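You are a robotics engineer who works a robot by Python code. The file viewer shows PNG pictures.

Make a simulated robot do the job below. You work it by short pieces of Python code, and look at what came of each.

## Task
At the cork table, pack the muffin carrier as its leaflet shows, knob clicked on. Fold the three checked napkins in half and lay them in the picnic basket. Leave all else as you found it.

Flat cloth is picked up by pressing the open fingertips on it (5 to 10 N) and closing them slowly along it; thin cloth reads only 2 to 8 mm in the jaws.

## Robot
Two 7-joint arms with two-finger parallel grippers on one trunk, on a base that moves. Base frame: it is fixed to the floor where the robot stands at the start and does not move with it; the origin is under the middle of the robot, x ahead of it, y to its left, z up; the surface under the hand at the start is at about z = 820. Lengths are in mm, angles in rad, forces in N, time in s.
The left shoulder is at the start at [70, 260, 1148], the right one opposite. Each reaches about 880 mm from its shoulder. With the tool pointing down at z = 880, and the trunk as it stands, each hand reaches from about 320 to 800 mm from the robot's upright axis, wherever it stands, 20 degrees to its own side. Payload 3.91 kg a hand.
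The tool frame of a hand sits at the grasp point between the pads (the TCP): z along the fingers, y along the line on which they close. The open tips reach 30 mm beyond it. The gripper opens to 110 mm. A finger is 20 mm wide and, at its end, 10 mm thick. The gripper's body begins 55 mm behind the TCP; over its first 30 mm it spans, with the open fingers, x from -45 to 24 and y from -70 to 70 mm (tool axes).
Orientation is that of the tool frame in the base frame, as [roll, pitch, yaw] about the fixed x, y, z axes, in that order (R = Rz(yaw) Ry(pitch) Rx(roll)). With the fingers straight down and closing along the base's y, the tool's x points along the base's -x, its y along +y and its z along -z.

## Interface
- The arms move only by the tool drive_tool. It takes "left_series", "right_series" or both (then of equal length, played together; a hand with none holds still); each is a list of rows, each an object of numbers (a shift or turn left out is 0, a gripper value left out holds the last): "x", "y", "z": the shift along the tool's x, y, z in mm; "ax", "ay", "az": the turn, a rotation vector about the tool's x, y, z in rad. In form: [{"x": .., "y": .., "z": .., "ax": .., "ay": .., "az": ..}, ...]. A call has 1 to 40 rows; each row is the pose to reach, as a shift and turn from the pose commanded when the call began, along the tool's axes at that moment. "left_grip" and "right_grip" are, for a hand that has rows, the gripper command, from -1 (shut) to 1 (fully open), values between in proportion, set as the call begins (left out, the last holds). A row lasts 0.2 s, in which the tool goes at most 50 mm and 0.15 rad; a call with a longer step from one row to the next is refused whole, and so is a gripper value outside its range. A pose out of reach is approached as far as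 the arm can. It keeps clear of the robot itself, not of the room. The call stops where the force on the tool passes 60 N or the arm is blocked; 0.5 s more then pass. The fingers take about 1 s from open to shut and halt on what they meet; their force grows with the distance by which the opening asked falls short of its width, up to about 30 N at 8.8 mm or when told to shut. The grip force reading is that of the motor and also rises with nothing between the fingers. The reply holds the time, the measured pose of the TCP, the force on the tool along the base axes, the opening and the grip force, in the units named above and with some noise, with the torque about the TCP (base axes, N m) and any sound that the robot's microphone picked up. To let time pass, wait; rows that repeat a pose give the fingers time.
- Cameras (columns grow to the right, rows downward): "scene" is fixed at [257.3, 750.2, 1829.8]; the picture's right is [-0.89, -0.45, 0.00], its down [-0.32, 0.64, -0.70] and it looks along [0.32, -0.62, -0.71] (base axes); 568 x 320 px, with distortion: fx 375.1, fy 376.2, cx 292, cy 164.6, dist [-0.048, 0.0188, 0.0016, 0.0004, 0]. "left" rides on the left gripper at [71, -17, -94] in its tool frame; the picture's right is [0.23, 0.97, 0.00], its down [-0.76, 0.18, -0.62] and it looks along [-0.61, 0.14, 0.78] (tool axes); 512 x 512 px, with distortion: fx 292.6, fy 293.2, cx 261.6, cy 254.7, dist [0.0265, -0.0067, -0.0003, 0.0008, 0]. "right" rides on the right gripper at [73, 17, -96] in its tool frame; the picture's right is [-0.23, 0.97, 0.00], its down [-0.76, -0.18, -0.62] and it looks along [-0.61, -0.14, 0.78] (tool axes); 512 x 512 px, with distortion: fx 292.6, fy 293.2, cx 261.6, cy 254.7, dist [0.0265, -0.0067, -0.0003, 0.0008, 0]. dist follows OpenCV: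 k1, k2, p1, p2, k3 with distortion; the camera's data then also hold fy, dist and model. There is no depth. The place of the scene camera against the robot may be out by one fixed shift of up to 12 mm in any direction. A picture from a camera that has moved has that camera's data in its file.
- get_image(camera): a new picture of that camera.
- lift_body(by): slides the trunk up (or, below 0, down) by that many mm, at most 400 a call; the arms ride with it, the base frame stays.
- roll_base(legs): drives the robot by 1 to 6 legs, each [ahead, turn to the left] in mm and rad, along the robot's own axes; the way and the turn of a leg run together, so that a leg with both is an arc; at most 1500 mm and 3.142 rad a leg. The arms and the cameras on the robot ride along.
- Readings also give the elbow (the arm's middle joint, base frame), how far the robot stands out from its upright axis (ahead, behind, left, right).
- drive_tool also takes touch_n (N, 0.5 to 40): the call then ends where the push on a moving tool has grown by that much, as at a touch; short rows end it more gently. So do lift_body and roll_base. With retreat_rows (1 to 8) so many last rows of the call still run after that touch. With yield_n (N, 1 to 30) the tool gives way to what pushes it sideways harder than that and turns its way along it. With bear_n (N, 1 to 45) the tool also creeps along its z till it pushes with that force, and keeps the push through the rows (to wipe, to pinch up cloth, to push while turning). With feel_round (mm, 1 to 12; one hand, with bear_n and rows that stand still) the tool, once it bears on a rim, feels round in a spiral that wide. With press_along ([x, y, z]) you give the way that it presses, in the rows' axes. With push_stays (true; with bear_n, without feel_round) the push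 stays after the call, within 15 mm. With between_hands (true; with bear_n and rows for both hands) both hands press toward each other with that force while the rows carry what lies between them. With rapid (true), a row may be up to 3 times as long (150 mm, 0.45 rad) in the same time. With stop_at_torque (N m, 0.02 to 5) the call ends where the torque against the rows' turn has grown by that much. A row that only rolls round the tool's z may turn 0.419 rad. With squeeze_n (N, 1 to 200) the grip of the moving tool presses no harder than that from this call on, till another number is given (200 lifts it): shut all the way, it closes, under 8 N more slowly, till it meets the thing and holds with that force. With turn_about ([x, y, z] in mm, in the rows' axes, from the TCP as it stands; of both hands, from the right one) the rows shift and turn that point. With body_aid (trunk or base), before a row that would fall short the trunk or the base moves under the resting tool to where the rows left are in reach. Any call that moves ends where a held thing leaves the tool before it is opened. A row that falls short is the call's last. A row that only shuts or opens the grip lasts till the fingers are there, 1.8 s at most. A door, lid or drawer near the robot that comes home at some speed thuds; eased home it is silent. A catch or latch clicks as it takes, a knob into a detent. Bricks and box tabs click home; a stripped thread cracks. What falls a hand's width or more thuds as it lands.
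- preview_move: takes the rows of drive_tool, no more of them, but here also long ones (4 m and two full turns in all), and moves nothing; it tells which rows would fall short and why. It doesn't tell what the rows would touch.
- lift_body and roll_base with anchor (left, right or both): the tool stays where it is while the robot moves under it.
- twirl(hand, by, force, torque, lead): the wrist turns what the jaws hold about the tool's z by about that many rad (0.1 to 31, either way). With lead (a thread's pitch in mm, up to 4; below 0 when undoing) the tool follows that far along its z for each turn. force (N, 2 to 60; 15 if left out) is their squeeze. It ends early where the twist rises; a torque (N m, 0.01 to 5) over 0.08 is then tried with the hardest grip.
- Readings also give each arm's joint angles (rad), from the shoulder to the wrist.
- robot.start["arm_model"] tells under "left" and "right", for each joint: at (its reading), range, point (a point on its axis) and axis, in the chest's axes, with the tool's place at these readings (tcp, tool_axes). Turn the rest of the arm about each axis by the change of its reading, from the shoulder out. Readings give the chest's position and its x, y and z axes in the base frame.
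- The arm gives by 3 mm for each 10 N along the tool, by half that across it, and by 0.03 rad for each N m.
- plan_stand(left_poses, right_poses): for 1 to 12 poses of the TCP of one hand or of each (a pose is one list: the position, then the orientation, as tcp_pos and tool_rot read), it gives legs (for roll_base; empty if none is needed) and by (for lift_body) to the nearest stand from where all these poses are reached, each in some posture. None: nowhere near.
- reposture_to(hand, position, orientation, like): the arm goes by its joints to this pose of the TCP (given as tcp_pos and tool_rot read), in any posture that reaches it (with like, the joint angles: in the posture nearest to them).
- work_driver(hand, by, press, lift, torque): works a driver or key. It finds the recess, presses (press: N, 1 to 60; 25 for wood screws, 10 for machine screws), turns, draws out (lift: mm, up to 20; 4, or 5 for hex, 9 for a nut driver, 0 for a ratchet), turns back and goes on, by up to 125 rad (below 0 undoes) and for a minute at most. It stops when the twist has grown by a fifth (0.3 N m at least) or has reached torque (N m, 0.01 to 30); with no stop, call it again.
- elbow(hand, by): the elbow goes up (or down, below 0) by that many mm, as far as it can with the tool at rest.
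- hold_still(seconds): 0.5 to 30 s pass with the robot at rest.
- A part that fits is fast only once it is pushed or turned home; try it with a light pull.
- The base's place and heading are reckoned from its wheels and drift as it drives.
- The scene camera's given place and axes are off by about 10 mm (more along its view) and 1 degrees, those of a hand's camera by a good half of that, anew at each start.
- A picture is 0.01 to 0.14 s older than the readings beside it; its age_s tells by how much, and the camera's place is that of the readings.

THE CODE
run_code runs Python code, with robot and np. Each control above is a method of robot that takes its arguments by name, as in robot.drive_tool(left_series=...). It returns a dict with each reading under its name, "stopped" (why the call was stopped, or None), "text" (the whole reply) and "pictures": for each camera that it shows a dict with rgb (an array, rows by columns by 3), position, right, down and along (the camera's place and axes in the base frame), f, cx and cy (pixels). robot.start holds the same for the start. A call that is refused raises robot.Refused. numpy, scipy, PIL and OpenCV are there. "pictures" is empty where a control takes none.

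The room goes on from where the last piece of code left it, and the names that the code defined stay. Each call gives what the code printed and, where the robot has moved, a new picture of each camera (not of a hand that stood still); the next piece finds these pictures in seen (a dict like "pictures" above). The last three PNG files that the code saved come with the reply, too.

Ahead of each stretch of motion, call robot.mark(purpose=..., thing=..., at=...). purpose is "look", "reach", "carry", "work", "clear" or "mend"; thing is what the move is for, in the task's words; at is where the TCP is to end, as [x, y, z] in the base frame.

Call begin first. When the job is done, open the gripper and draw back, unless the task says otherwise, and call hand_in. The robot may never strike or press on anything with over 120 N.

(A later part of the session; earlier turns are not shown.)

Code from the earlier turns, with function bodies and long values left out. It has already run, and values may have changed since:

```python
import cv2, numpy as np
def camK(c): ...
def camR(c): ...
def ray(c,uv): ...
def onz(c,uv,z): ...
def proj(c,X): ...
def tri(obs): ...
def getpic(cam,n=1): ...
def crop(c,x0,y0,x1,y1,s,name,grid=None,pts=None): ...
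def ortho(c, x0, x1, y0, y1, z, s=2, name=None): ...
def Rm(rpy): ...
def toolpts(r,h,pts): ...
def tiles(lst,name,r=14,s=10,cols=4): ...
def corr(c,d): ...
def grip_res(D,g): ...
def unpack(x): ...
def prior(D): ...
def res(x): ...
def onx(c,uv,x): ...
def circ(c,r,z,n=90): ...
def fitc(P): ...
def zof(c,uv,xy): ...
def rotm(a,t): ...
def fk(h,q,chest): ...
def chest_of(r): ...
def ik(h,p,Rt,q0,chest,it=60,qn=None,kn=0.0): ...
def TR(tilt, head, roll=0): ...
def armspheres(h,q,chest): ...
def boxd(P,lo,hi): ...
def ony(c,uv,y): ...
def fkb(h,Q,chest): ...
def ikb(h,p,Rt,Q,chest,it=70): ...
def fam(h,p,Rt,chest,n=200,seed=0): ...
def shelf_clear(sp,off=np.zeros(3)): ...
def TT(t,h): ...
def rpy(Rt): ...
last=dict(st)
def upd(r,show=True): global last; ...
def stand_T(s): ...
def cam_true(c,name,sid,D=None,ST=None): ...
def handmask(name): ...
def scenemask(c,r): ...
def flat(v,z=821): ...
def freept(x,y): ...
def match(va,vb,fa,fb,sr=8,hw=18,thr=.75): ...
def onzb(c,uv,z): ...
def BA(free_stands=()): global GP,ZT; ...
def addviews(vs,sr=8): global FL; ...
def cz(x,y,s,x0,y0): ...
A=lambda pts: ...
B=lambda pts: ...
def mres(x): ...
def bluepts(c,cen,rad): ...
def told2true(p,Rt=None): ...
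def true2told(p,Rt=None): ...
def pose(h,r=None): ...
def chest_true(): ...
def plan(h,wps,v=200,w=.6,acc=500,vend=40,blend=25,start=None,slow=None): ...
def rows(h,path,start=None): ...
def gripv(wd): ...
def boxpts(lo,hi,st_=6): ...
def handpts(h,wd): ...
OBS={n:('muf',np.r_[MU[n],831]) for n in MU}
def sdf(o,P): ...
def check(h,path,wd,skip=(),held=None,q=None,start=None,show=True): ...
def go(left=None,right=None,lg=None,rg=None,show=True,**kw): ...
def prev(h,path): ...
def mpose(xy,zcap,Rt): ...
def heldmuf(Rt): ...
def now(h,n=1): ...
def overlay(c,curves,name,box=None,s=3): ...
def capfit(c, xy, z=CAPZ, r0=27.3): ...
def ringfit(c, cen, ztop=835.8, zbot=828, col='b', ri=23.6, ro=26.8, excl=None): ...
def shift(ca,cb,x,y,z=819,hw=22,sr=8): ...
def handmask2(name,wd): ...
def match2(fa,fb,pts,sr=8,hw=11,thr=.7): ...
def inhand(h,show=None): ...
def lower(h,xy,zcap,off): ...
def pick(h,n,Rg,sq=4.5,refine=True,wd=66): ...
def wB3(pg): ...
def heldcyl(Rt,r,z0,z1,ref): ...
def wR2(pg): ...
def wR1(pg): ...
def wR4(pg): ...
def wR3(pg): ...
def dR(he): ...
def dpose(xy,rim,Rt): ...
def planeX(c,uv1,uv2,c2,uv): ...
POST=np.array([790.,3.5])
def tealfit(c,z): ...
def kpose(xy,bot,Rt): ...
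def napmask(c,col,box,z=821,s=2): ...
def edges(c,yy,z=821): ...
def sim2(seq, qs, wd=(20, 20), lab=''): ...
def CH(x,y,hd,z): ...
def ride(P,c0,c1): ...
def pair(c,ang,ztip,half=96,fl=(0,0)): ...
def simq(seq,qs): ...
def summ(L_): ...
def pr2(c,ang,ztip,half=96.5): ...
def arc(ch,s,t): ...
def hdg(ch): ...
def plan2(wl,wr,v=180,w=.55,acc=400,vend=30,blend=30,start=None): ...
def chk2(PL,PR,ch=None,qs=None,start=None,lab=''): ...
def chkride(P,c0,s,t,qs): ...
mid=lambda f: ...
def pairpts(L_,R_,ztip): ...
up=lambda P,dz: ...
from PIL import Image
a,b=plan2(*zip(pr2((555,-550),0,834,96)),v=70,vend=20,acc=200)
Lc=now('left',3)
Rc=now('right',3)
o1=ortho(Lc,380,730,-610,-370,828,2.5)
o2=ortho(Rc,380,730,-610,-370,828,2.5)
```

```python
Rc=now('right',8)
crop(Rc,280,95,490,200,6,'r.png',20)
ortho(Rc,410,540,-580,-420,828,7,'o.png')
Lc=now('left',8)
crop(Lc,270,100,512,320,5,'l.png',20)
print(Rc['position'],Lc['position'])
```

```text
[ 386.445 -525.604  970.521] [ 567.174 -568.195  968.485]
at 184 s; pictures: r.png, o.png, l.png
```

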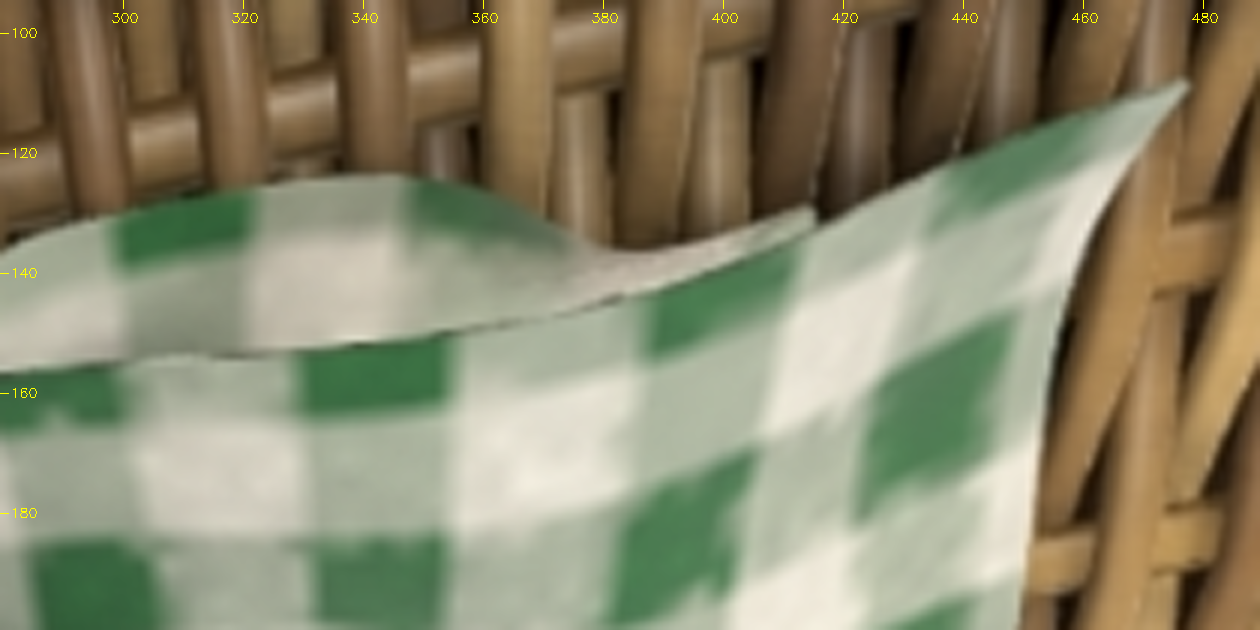

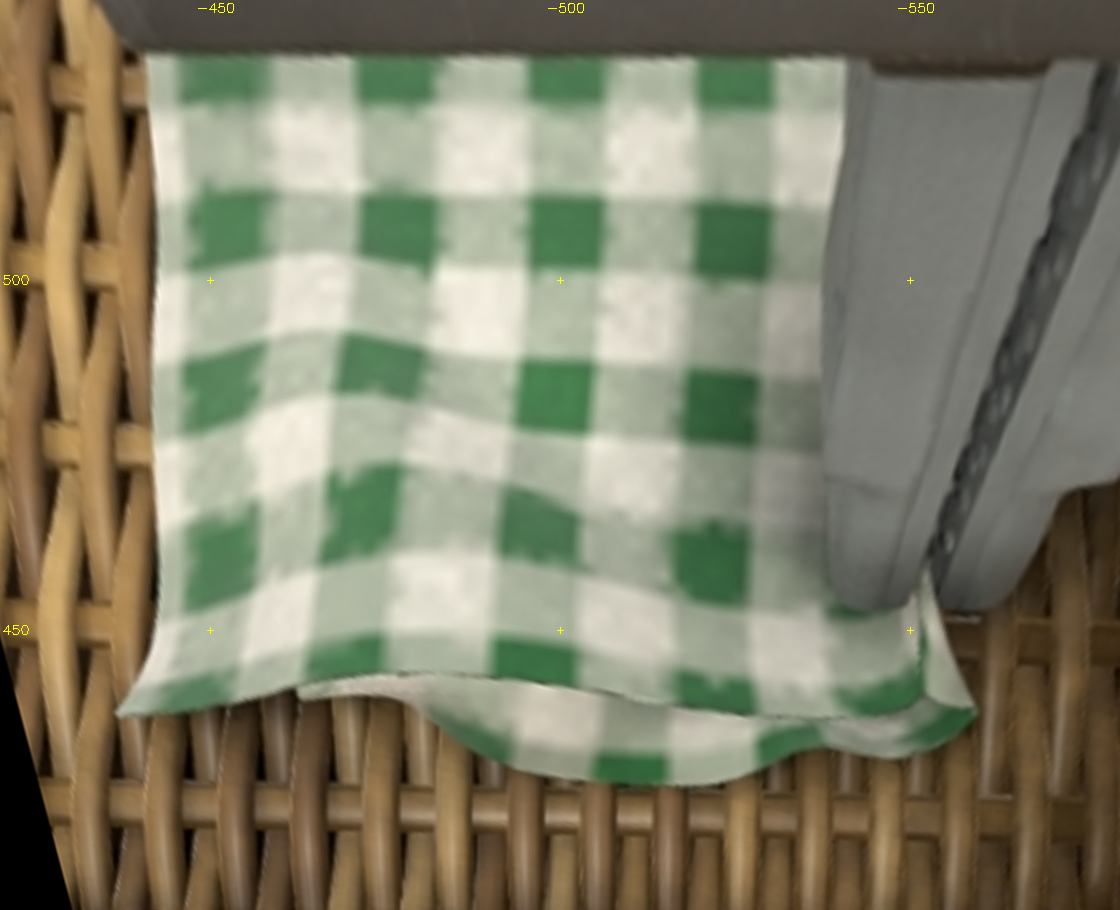

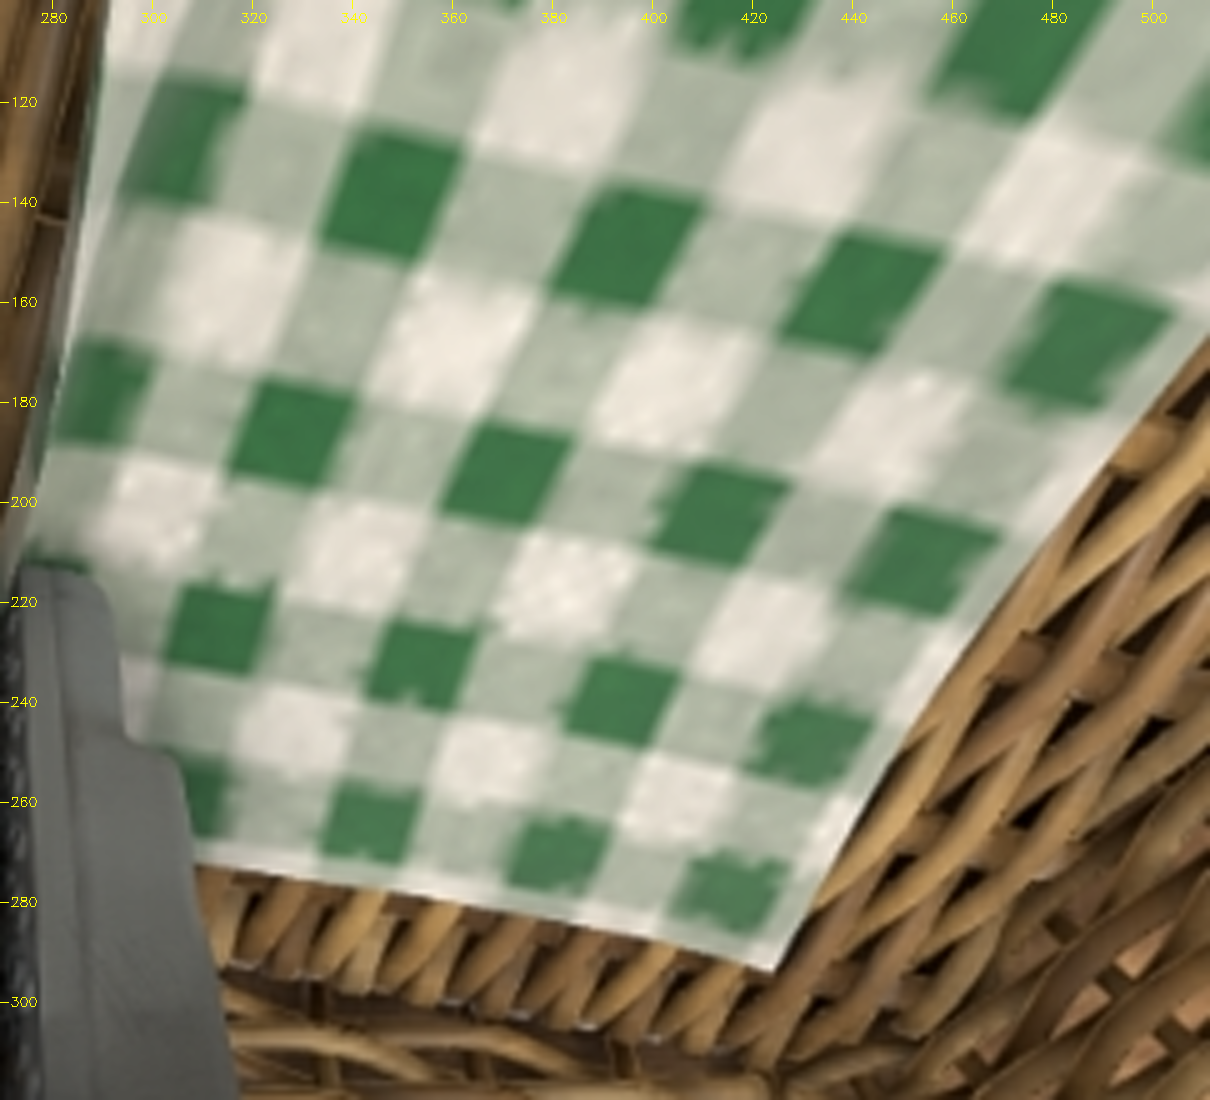

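```python
robot.mark(purpose='mend',thing='green checked napkin: free its tucked corner',at=[650,-414,976])
a,b=plan2(*zip(pr2((555,-500),0,895,96),pr2((555,-450),0,945,96),pr2((555,-414),0,946,96)),v=120,vend=15,acc=220)
chk2(a,b)
r=go(left=a,right=b)
Lc=now('left',4); Rc=now('right',4)
crop(Rc,130,40,390,300,4,'r.png',20)
crop(Lc,150,0,450,300,3,'l.png',20)
```

```text
11 rows err [0. 0.] margin [0.31 0.25] mutual 39 env 131 qL [ 1.81  0.45 -2.06  1.82 -1.14  0.11 -2.38] qR [ 1.75 -0.15 -1.89  1.77 -1.2   0.11  2.49]
t 187.1 stopped None
  left [652.6, -414.2, 976.4] [3.142, 0.0, -3.135] F [-0.1, 0.7, -0.3] w 1.9 gf 30.2 q [1.805, 0.449, -2.056, 1.813, -1.152, 0.115, -2.377] el [762.0, -226.0, 1334.0]
  right [461.4, -413.5, 976.1] [3.14, -0.003, 3.142] F [0.5, -0.2, 0.0] w 1.9 gf 29.8 q [1.758, -0.152, -1.895, 1.768, -1.189, 0.117, 2.491] el [292.0, -555.0, 1326.0]
   ["left joints allow a turn about the tool's z of: [0.698, -5.411]", "right joints allow a turn about the tool's z of: [0.524, -4.363]"]
at 187 s; pictures: scene, right, left, r.png, l.png
```

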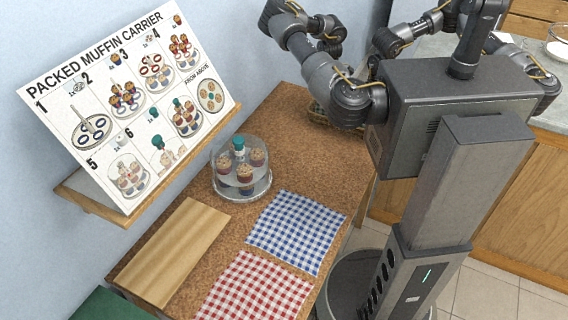

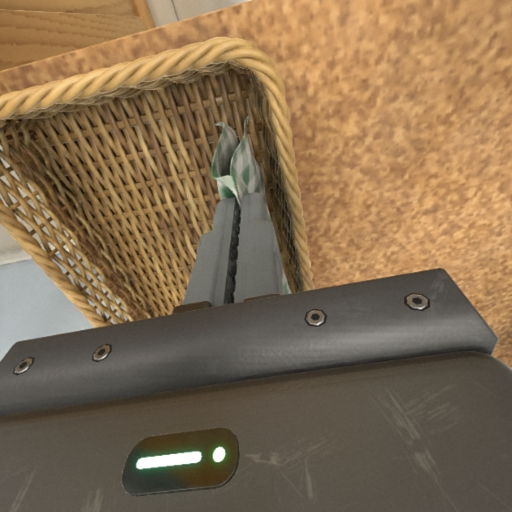

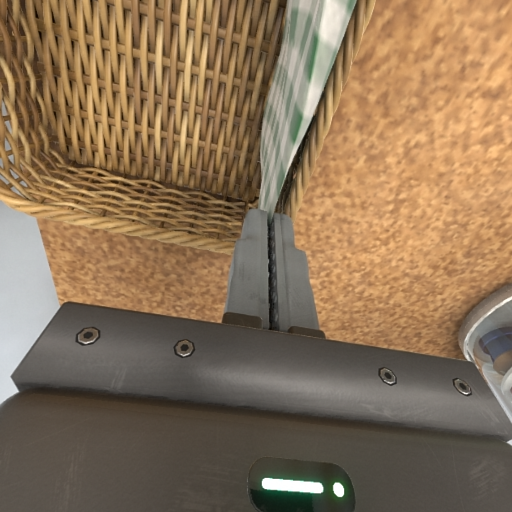

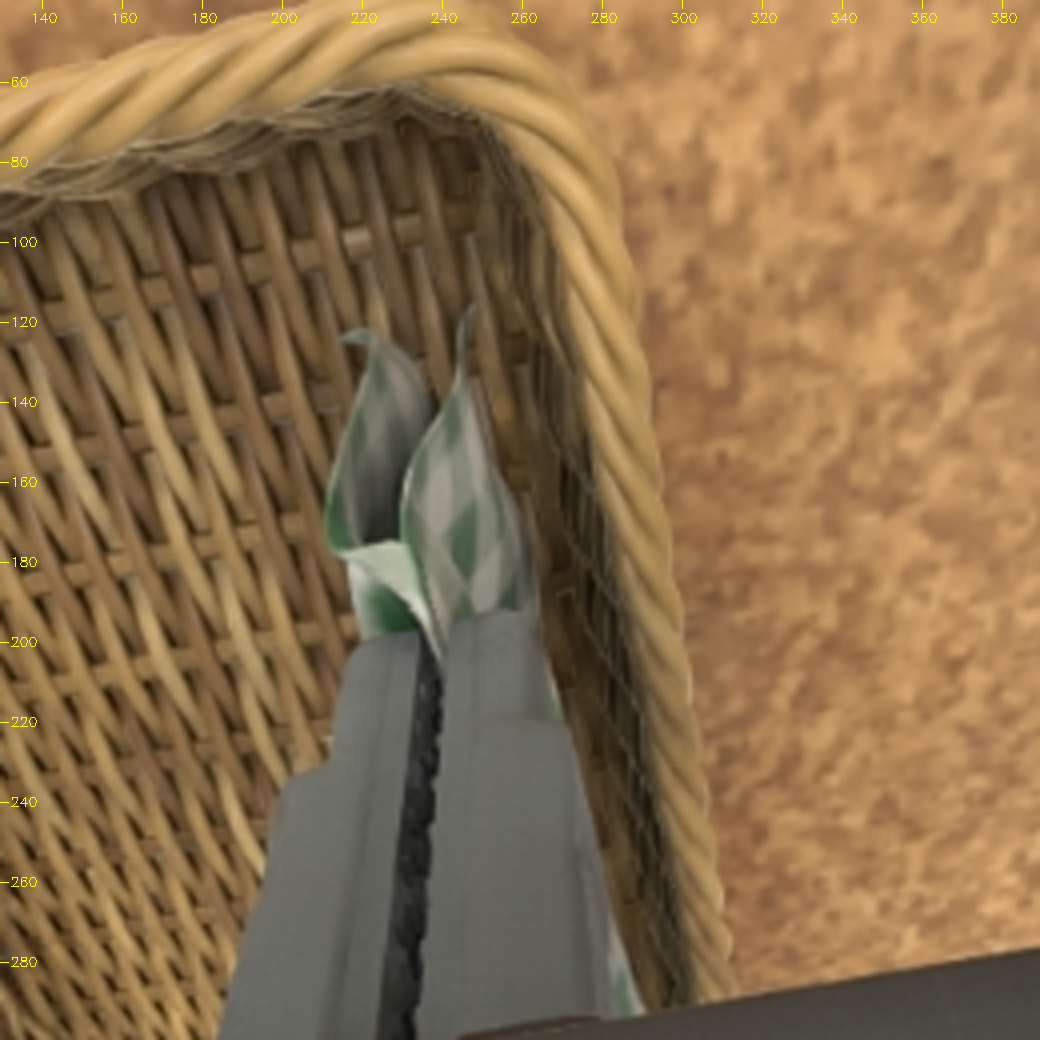

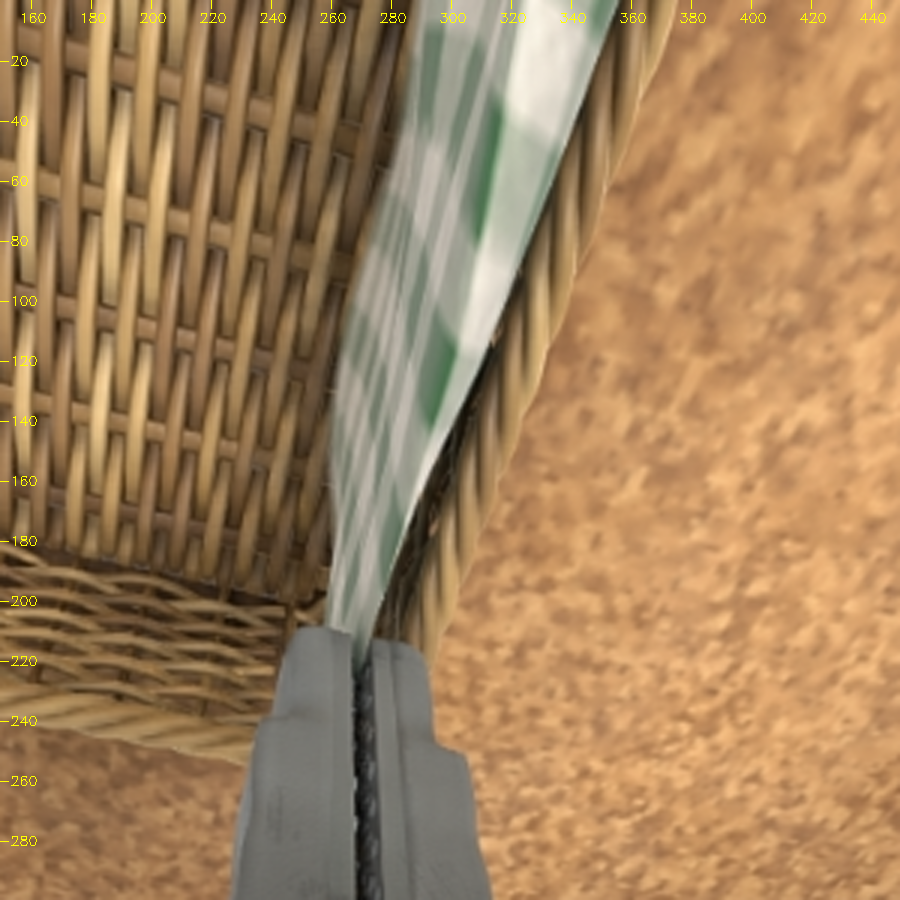

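```python
for uv in [(215,124),(223,124),(247,117),(245,135),(212,177),(230,165)]:
    print(uv,[onz(Rc,uv,z).round() for z in (826,840,860,940)])
for uv in [(260,160),(265,110),(290,10)]:
    print(uv,[onz(Lc,uv,z).round() for z in (826,840,860)])
S_=getpic('scene',4); crop(S_,290,60,370,140,10,'s.png',20)
Rc=now('right',8); crop(Rc,195,100,275,200,10,'r.png',10)
```

```text
(215, 124) [array([ 441., -435.,  826.]), array([ 438., -433.,  840.]), array([ 434., -429.,  860.]), array([ 417., -415.,  940.])]
(223, 124) [array([ 443., -429.,  826.]), array([ 440., -427.,  840.]), array([ 435., -423.,  860.]), array([ 418., -411.,  940.])]
(247, 117) [array([ 442., -408.,  826.]), array([ 439., -407.,  840.]), array([ 435., -406.,  860.]), array([ 418., -400.,  940.])]
(245, 135) [array([ 455., -413.,  826.]), array([ 452., -412.,  840.]), array([ 446., -410.,  860.]), array([ 425., -403.,  940.])]
(212, 177) [array([ 484., -452.,  826.]), array([ 478., -449.,  840.]), array([ 471., -444.,  860.]), array([ 441., -424.,  940.])]
(230, 165) [array([ 477., -433.,  826.]), array([ 472., -431.,  840.]), array([ 465., -427.,  860.]), array([ 437., -414.,  940.])]
(260, 160) [array([ 662., -417.,  826.]), array([ 657., -418.,  840.]), array([ 650., -419.,  860.])]
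(265, 110) [array([ 622., -422.,  826.]), array([ 619., -422.,  840.]), array([ 615., -423.,  860.])]
(290, 10) [array([ 560., -419.,  826.]), array([ 561., -420.,  840.]), array([ 561., -421.,  860.])]
at 188 s; pictures: s.png, r.png
```

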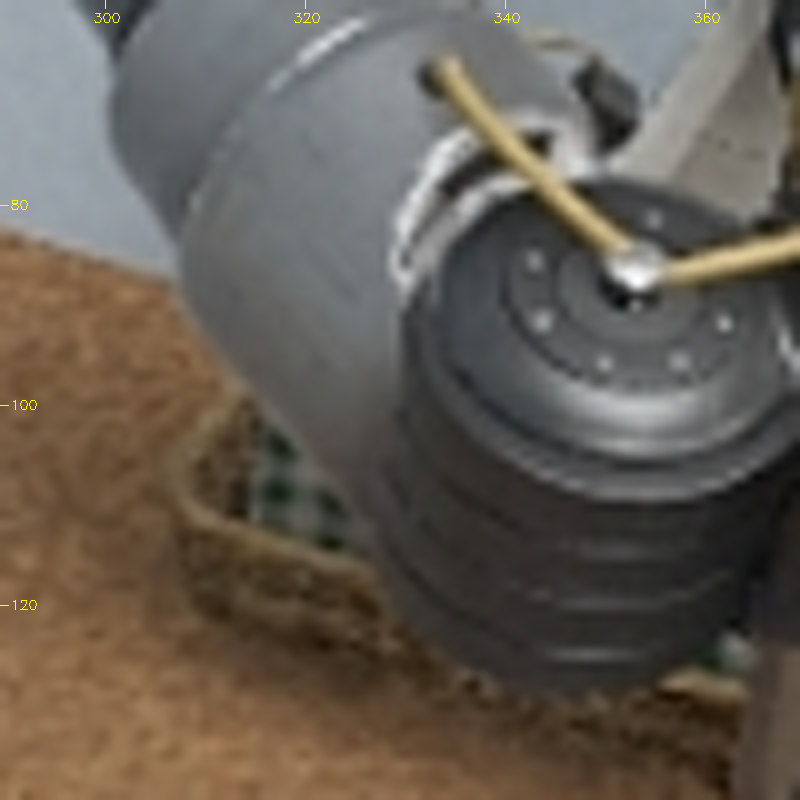

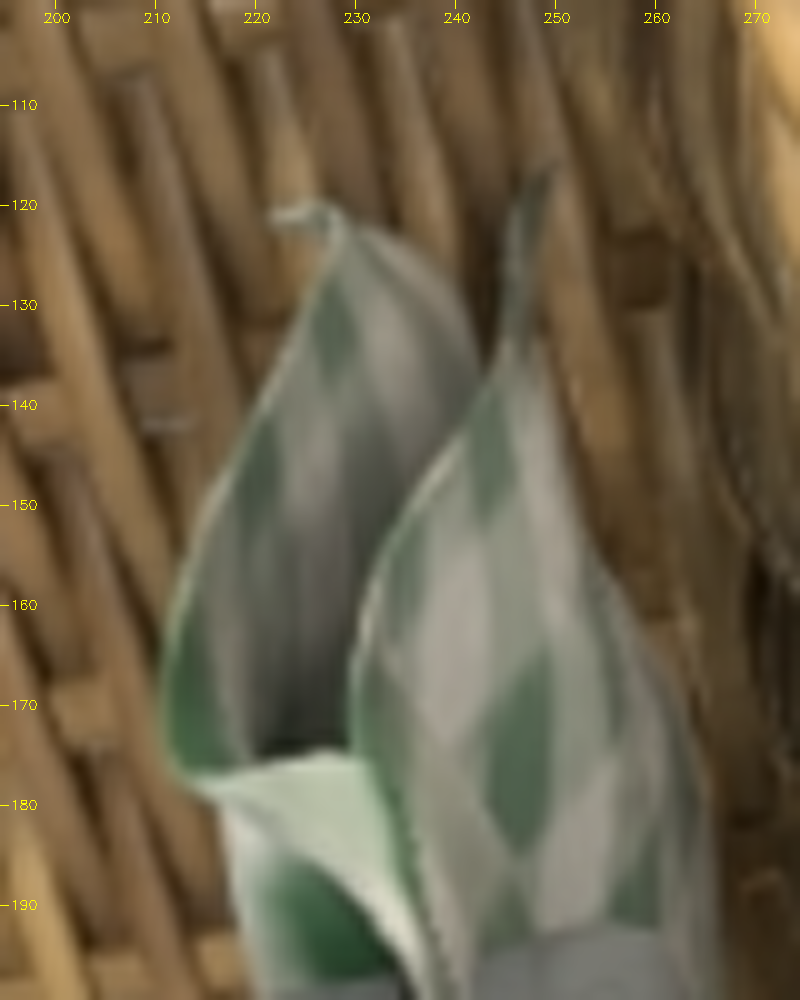

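```python
robot.mark(purpose='mend',thing='green checked napkin: free its tucked corner',at=[650,-408,994])
a,b=plan2(*zip(pr2((555,-408),0,964,96)),v=70,vend=15,acc=200)
r=go(left=a,right=b)
import time; time.sleep(1.0)
Rc=now('right',6); crop(Rc,195,100,275,200,10,'r.png',10)
```

```text
t 188.7 stopped None
  left [652.1, -408.1, 993.6] [3.142, -0.002, -3.135] F [-0.5, 0.7, -0.1] w 1.9 gf 30.5 q [1.838, 0.468, -2.04, 1.852, -1.173, 0.136, -2.36] el [764.0, -218.0, 1345.0]
  right [459.4, -408.5, 993.8] [3.14, -0.002, 3.142] F [0.3, -0.4, 0.1] w 1.9 gf 30.0 q [1.789, -0.148, -1.861, 1.796, -1.21, 0.141, 2.519] el [290.0, -554.0, 1338.0]
   ["left joints allow a turn about the tool's z of: [0.698, -5.411]", "right joints allow a turn about the tool's z of: [0.524, -4.712]"]
at 189 s; pictures: scene, right, left, r.png
```

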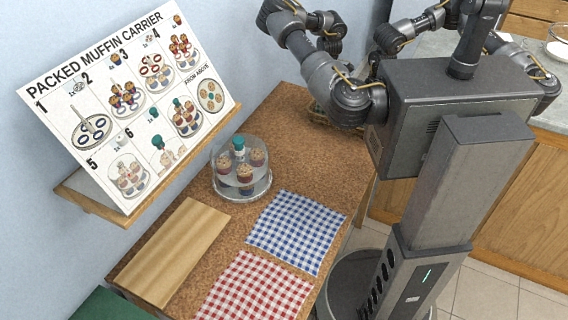

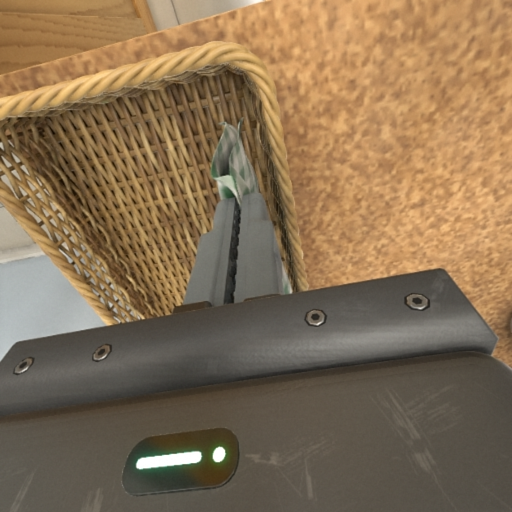

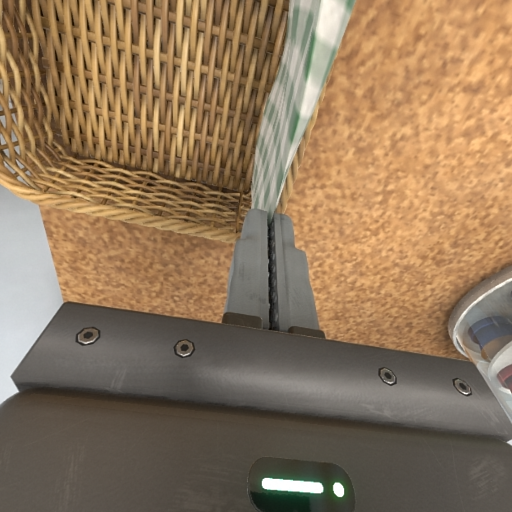

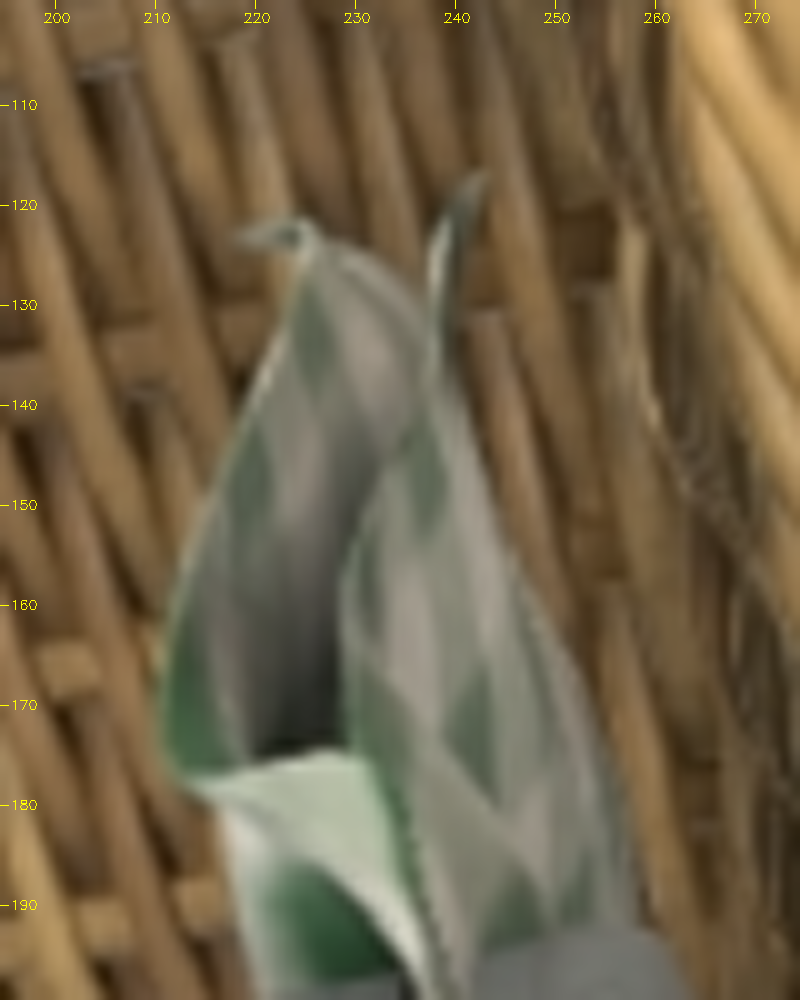

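```python
robot.mark(purpose='carry',thing='green checked napkin into the picnic basket',at=[651,-434,864])
P0=pr2((555,-570),0,965,96)
a1,b1=plan2(*zip(P0),v=150,vend=15,acc=260)
a2,b2=plan2(*zip(pr2((555,-545),0,949,96),pr2((555,-508),0,925,96),pr2((555,-434),0,834,96)),v=110,vend=20,acc=300,blend=15,start=P0)
chk2(a1+a2,b1+b2)
r=go(left=a1+a2,right=b1+b2)
Lc=now('left',3); Rc=now('right',3)
o1=ortho(Lc,380,730,-610,-370,828,2.5); o2=ortho(Rc,380,730,-610,-370,828,2.5)
Image.fromarray(np.hstack([o1,o2])).save('o.png')
crop(Rc,0,100,300,350,3,'r.png',50)
```

```text
20 rows err [0. 0.] margin [0.29 0.24] mutual 40 env 128 qL [ 1.58  0.36 -2.14  1.58 -1.01  0.01 -2.49] qR [ 1.54 -0.16 -2.06  1.59 -1.09 -0.04  2.32]
t 193.7 stopped None
  left [651.1, -433.6, 864.3] [3.142, -0.002, 3.14] F [-1.3, 0.5, 1.9] w 1.9 gf 30.3 q [1.585, 0.363, -2.122, 1.59, -1.023, 0.005, -2.498] el [746.0, -256.0, 1252.0]
  right [460.5, -434.1, 863.9] [-3.14, 0.01, 3.142] F [0.7, -0.2, 0.3] w 1.9 gf 30.0 q [1.548, -0.155, -2.059, 1.604, -1.08, -0.045, 2.335] el [293.0, -559.0, 1241.0]
   ["left joints allow a turn about the tool's z of: [0.698, -5.585]", "right joints allow a turn about the tool's z of: [0.698, -5.585]"]
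at 194 s; pictures: scene, right, left, o.png, r.png
```

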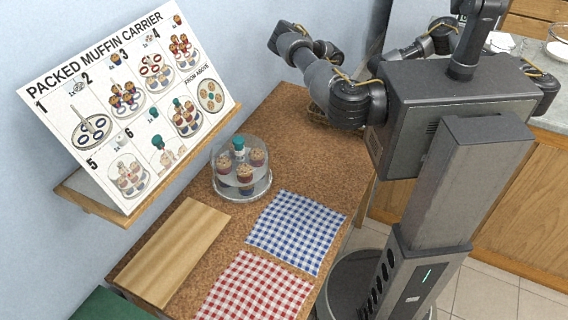

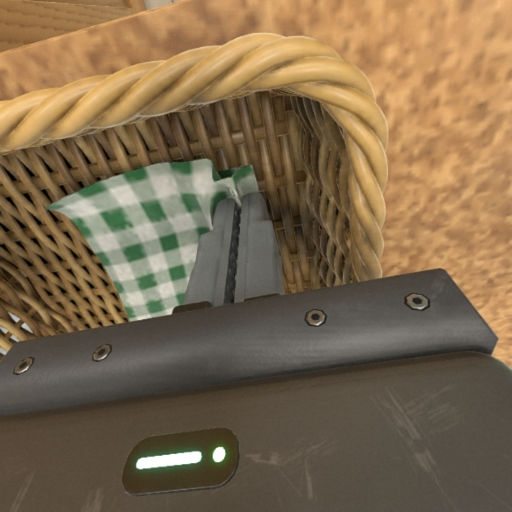

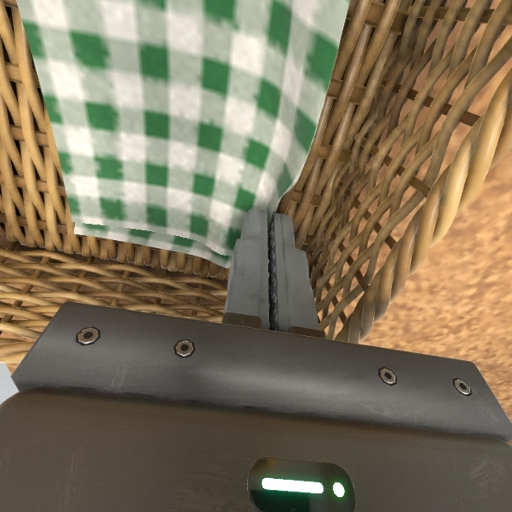

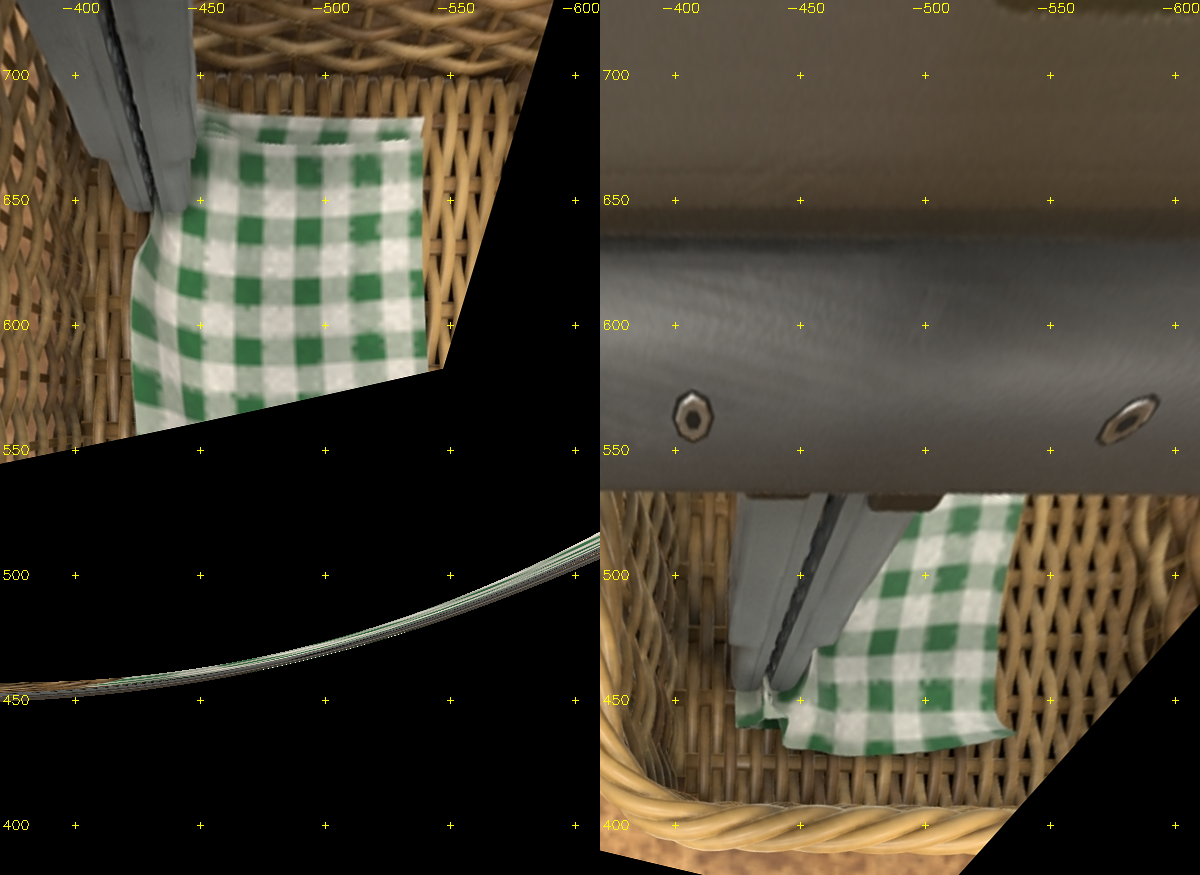

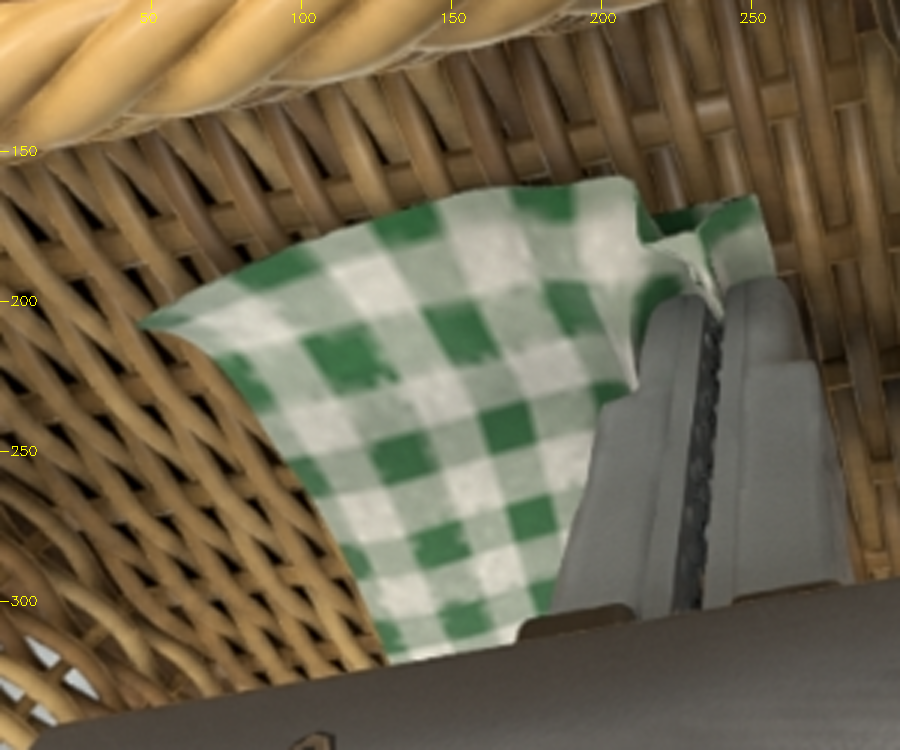

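```python
print(OBS)
c0=chest_true(); print(c0[0],hdg(c0), last['robot x, y, heading'])
for s_,t_ in [(-125,1.22),(-125,1.3),(-100,1.25)]:
    c1=arc(c0,s_,t_); PB=pairpts((534,200),(526,8),935)
    P0=ride(PB,c1,c0); print(s_,t_,c1[0].round(),round(hdg(c1),2),P0[0][0].round(),P0[1][0].round())
    a,b=plan2(*zip(pr2((555,-430),0,850,96),pr2((555,-432),0,905,96),P0),v=160)
    qs=chk2(a,b)
    e=chkride(P0,c0,s_,t_,qs)
    d=[]
    for f in np.linspace(0,1,21):
        P=ride(P0,c0,arc(c0,s_*f,t_*f)); d.append([np.linalg.norm(p[0][:2]-POST[:2]) for p in P])
    print('min dist to post',np.min(d,0).round())
    a,b=plan2(*zip(pairpts((534,200),(526,8),825)),start=PB); chk2(a,b,ch=c1,qs=qs,start=PB)
```

```text
{'post': ('cyl', array([790. ,   3.5]), 20, 820, 1016), 'plate': ('cyl', array([791. ,   4.6]), 110, 820, 839), 'basket': ('box', (390, -608, 820), (730, -378, 888)), 'table': ('box', (380, -620, 780), (960, 1100, 820)), 'board': ('box', (738, 160, 820), (930, 510, 831)), 'dome': ('cyl', array([790.3,   3.3]), 99, 820, 958), 'collar': ('cyl', array([790.3,   3.3]), 19, 820, 979)}
[ 198.462  -95.183 1263.2  ] -0.9932809335445095 [197.5, -96.4, -0.993]
-125 1.22 [  90.  -51. 1263.] 0.23 [ 587. -426.  965.] [ 404. -485.  965.]
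 7 rows err [0. 0.] margin [0.27 0.25] mutual 38 env 141 qL [ 1.74  0.34 -1.97  1.86 -1.2   0.06 -1.91] qR [ 1.78  0.06 -1.99  1.89 -1.13  0.08  2.07]
ride err [0. 0.] margin [0.27 0.34] mutual 38 env 27 to [  90.  -51. 1263.] 0.23 [534. 200. 965.] [526.   8. 965.]
min dist to post [147. 252.]
 6 rows err [0. 0.] margin [0.27 0.34] mutual 40 env 111 qL [ 1.54  0.29 -2.07  1.7  -1.07 -0.09 -2.02] qR [ 1.56  0.01 -2.12  1.73 -1.03 -0.09  1.96]
-125 1.3 [  89.  -56. 1263.] 0.31 [ 564. -456.  965.] [ 377. -499.  965.]
 8 rows err [0. 0.] margin [0.27 0.25] mutual 39 env 141 qL [ 1.74  0.24 -1.96  1.76 -1.2   0.1  -1.99] qR [ 1.78  0.14 -1.99  1.96 -1.13  0.05  2.14]
ride err [0. 0.] margin [0.27 0.33] mutual 38 env 33 to [  89.  -56. 1263.] 0.31 [534. 200. 965.] [526.   8. 965.]
min dist to post [147. 252.]
 6 rows err [0. 0.] margin [0.27 0.33] mutual 40 env 111 qL [ 1.53  0.2  -2.06  1.6  -1.07 -0.05 -2.09] qR [ 1.56  0.1  -2.12  1.79 -1.04 -0.13  2.01]
-100 1.25 [ 111.  -61. 1263.] 0.26 [ 580. -414.  965.] [ 395. -467.  965.]
 7 rows err [0. 0.] margin [0.27 0.25] mutual 38 env 140 qL [ 1.75  0.34 -1.97  1.92 -1.19  0.05 -1.89] qR [ 1.77  0.05 -1.97  1.95 -1.14  0.05  2.17]
ride err [0. 0.] margin [0.27 0.33] mutual 38 env 23 to [ 111.  -61. 1263.] 0.26 [534. 200. 965.] [526.   8. 965.]
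min dist to post [148. 253.]
 6 rows err [0. 0.] margin [0.27 0.33] mutual 40 env 111 qL [ 1.54  0.3  -2.07  1.75 -1.07 -0.12 -2.01] qR [ 1.55  0.01 -2.11  1.79 -1.05 -0.13  2.05]
at 194 s; pictures: none, as the robot has not moved
```

```python
ARC_B=(-110,1.25)
c1=arc(c0,*ARC_B); PT=pr2((480,95),92,975,96); P0=ride(PT,c1,c0); print(P0[0][0].round(),P0[1][0].round())
e=chkride(P0,c0,*ARC_B,(last['left_joint angles'],last['right_joint angles']))
robot.mark(purpose='clear',thing='green checked napkin',at=[float(v) for v in P0[0][0].round()])
P1=pr2((555,-431),0,836,96)
a0,b0=[P1[0]]*3,[P1[1]]*3
a,b=plan2(*zip(pr2((555,-429),0,860,96),pr2((555,-430),0,910,96),P0),v=150,vend=20,acc=250,start=P1)
chk2(a,b)
r=go(left=a0+a,right=b0+b,lg=20,rg=20)
Lc=now('left',3); Rc=now('right',3)
o1=ortho(Lc,380,730,-610,-370,830,2.5); o2=ortho(Rc,380,730,-610,-370,830,2.5)
Image.fromarray(np.hstack([o1,o2])).save('o.png')
```

```text
[ 553. -372. 1005.] [ 373. -439. 1005.]
ride err [0. 0.] margin [0.22 0.3 ] mutual 38 env 39 to [ 102.  -58. 1263.] 0.26 [ 477.  191. 1005.] [ 483.   -1. 1005.]
 10 rows err [0. 0.] margin [0.24 0.24] mutual 37 env 139 qL [ 1.83  0.37 -1.92  2.15 -1.23  0.07 -1.61] qR [ 1.85  0.06 -1.89  2.12 -1.18  0.09  2.25]
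t 196.9 stopped None
  left [553.9, -371.3, 1004.7] [-3.138, 0.005, -2.787] F [-0.3, 0.6, 0.1] w 19.8 gf 0.0 q [1.836, 0.363, -1.92, 2.157, -1.23, 0.066, -1.606] el [739.0, -249.9, 1348.0]
  right [374.6, -439.7, 1005.7] [3.136, -0.007, -2.786] F [0.2, -0.2, 0.0] w 20.1 gf 0.1 q [1.845, 0.059, -1.876, 2.11, -1.19, 0.099, 2.248] el [227.0, -601.0, 1357.0]
   ["left joints allow a turn about the tool's z of: [1.396, -4.538]", "right joints allow a turn about the tool's z of: [0.698, -5.236]"]
at 197 s; pictures: scene, right, left, o.png
```

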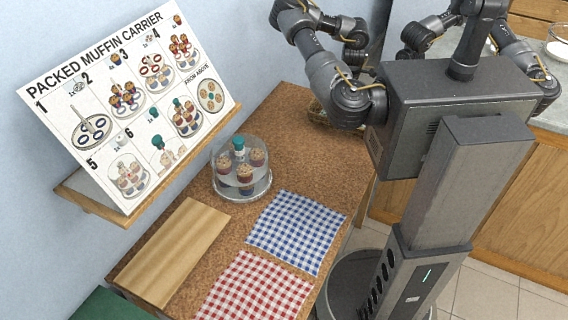

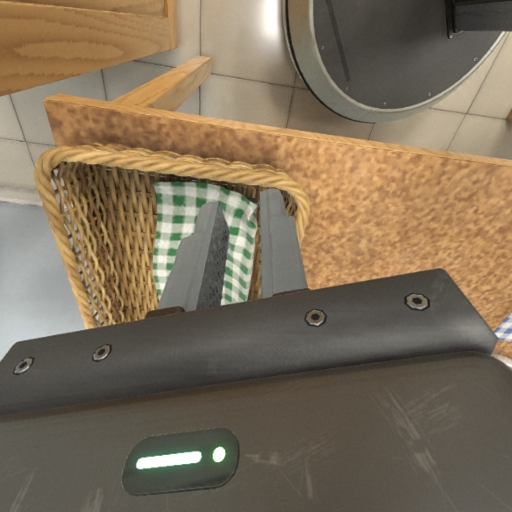

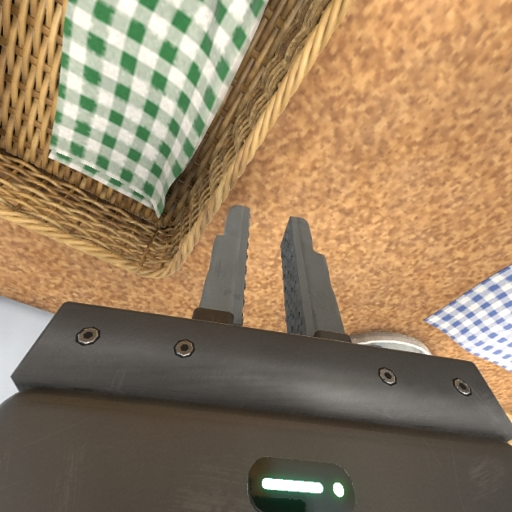

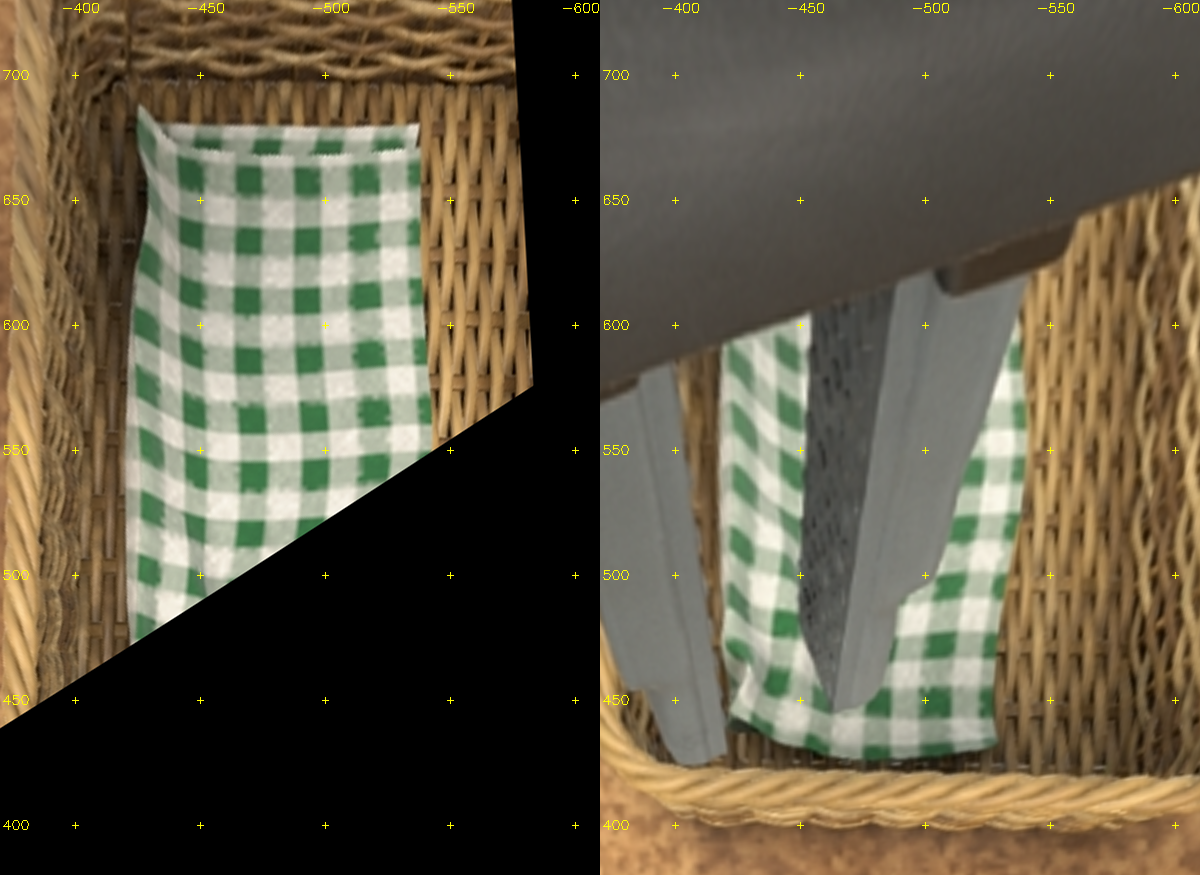

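```python
crop(Lc,20,0,300,240,4,'l.png',50); crop(Rc,130,160,280,320,6,'r.png',20)
GREEN_L,GREEN_R=Lc,Rc
robot.mark(purpose='reach',thing='blue checked napkin',at=[477,191,1005])
r=upd(robot.roll_base(legs=[list(ARC_B)]))
print(last['robot x, y, heading'],chest_true()[0])
Lc=now('left',3); Rc=now('right',3)
o1=ortho(Lc,360,720,-80,300,821,1.8); o2=ortho(Rc,360,720,-80,300,821,1.8)
Image.fromarray(np.hstack([o1,o2])).save('o.png')
```

```text
t 200.6 stopped None
  left [472.6, 199.0, 1004.8] [-3.138, 0.004, -1.517] F [-0.4, -0.2, 0.0] w 19.8 gf 0.1 q [1.834, 0.365, -1.918, 2.154, -1.23, 0.068, -1.609] el [410.0, 412.0, 1348.0]
  right [484.4, 7.4, 1005.6] [3.138, -0.002, -1.513] F [0.3, 0.2, 0.2] w 20.1 gf 0.1 q [1.843, 0.063, -1.874, 2.114, -1.189, 0.093, 2.25] el [596.0, -182.0, 1356.0]
[103.5, -59.3, 0.283] [ 104.02   -58.433 1263.1  ]
at 201 s; pictures: scene, right, left, l.png, r.png, o.png
```

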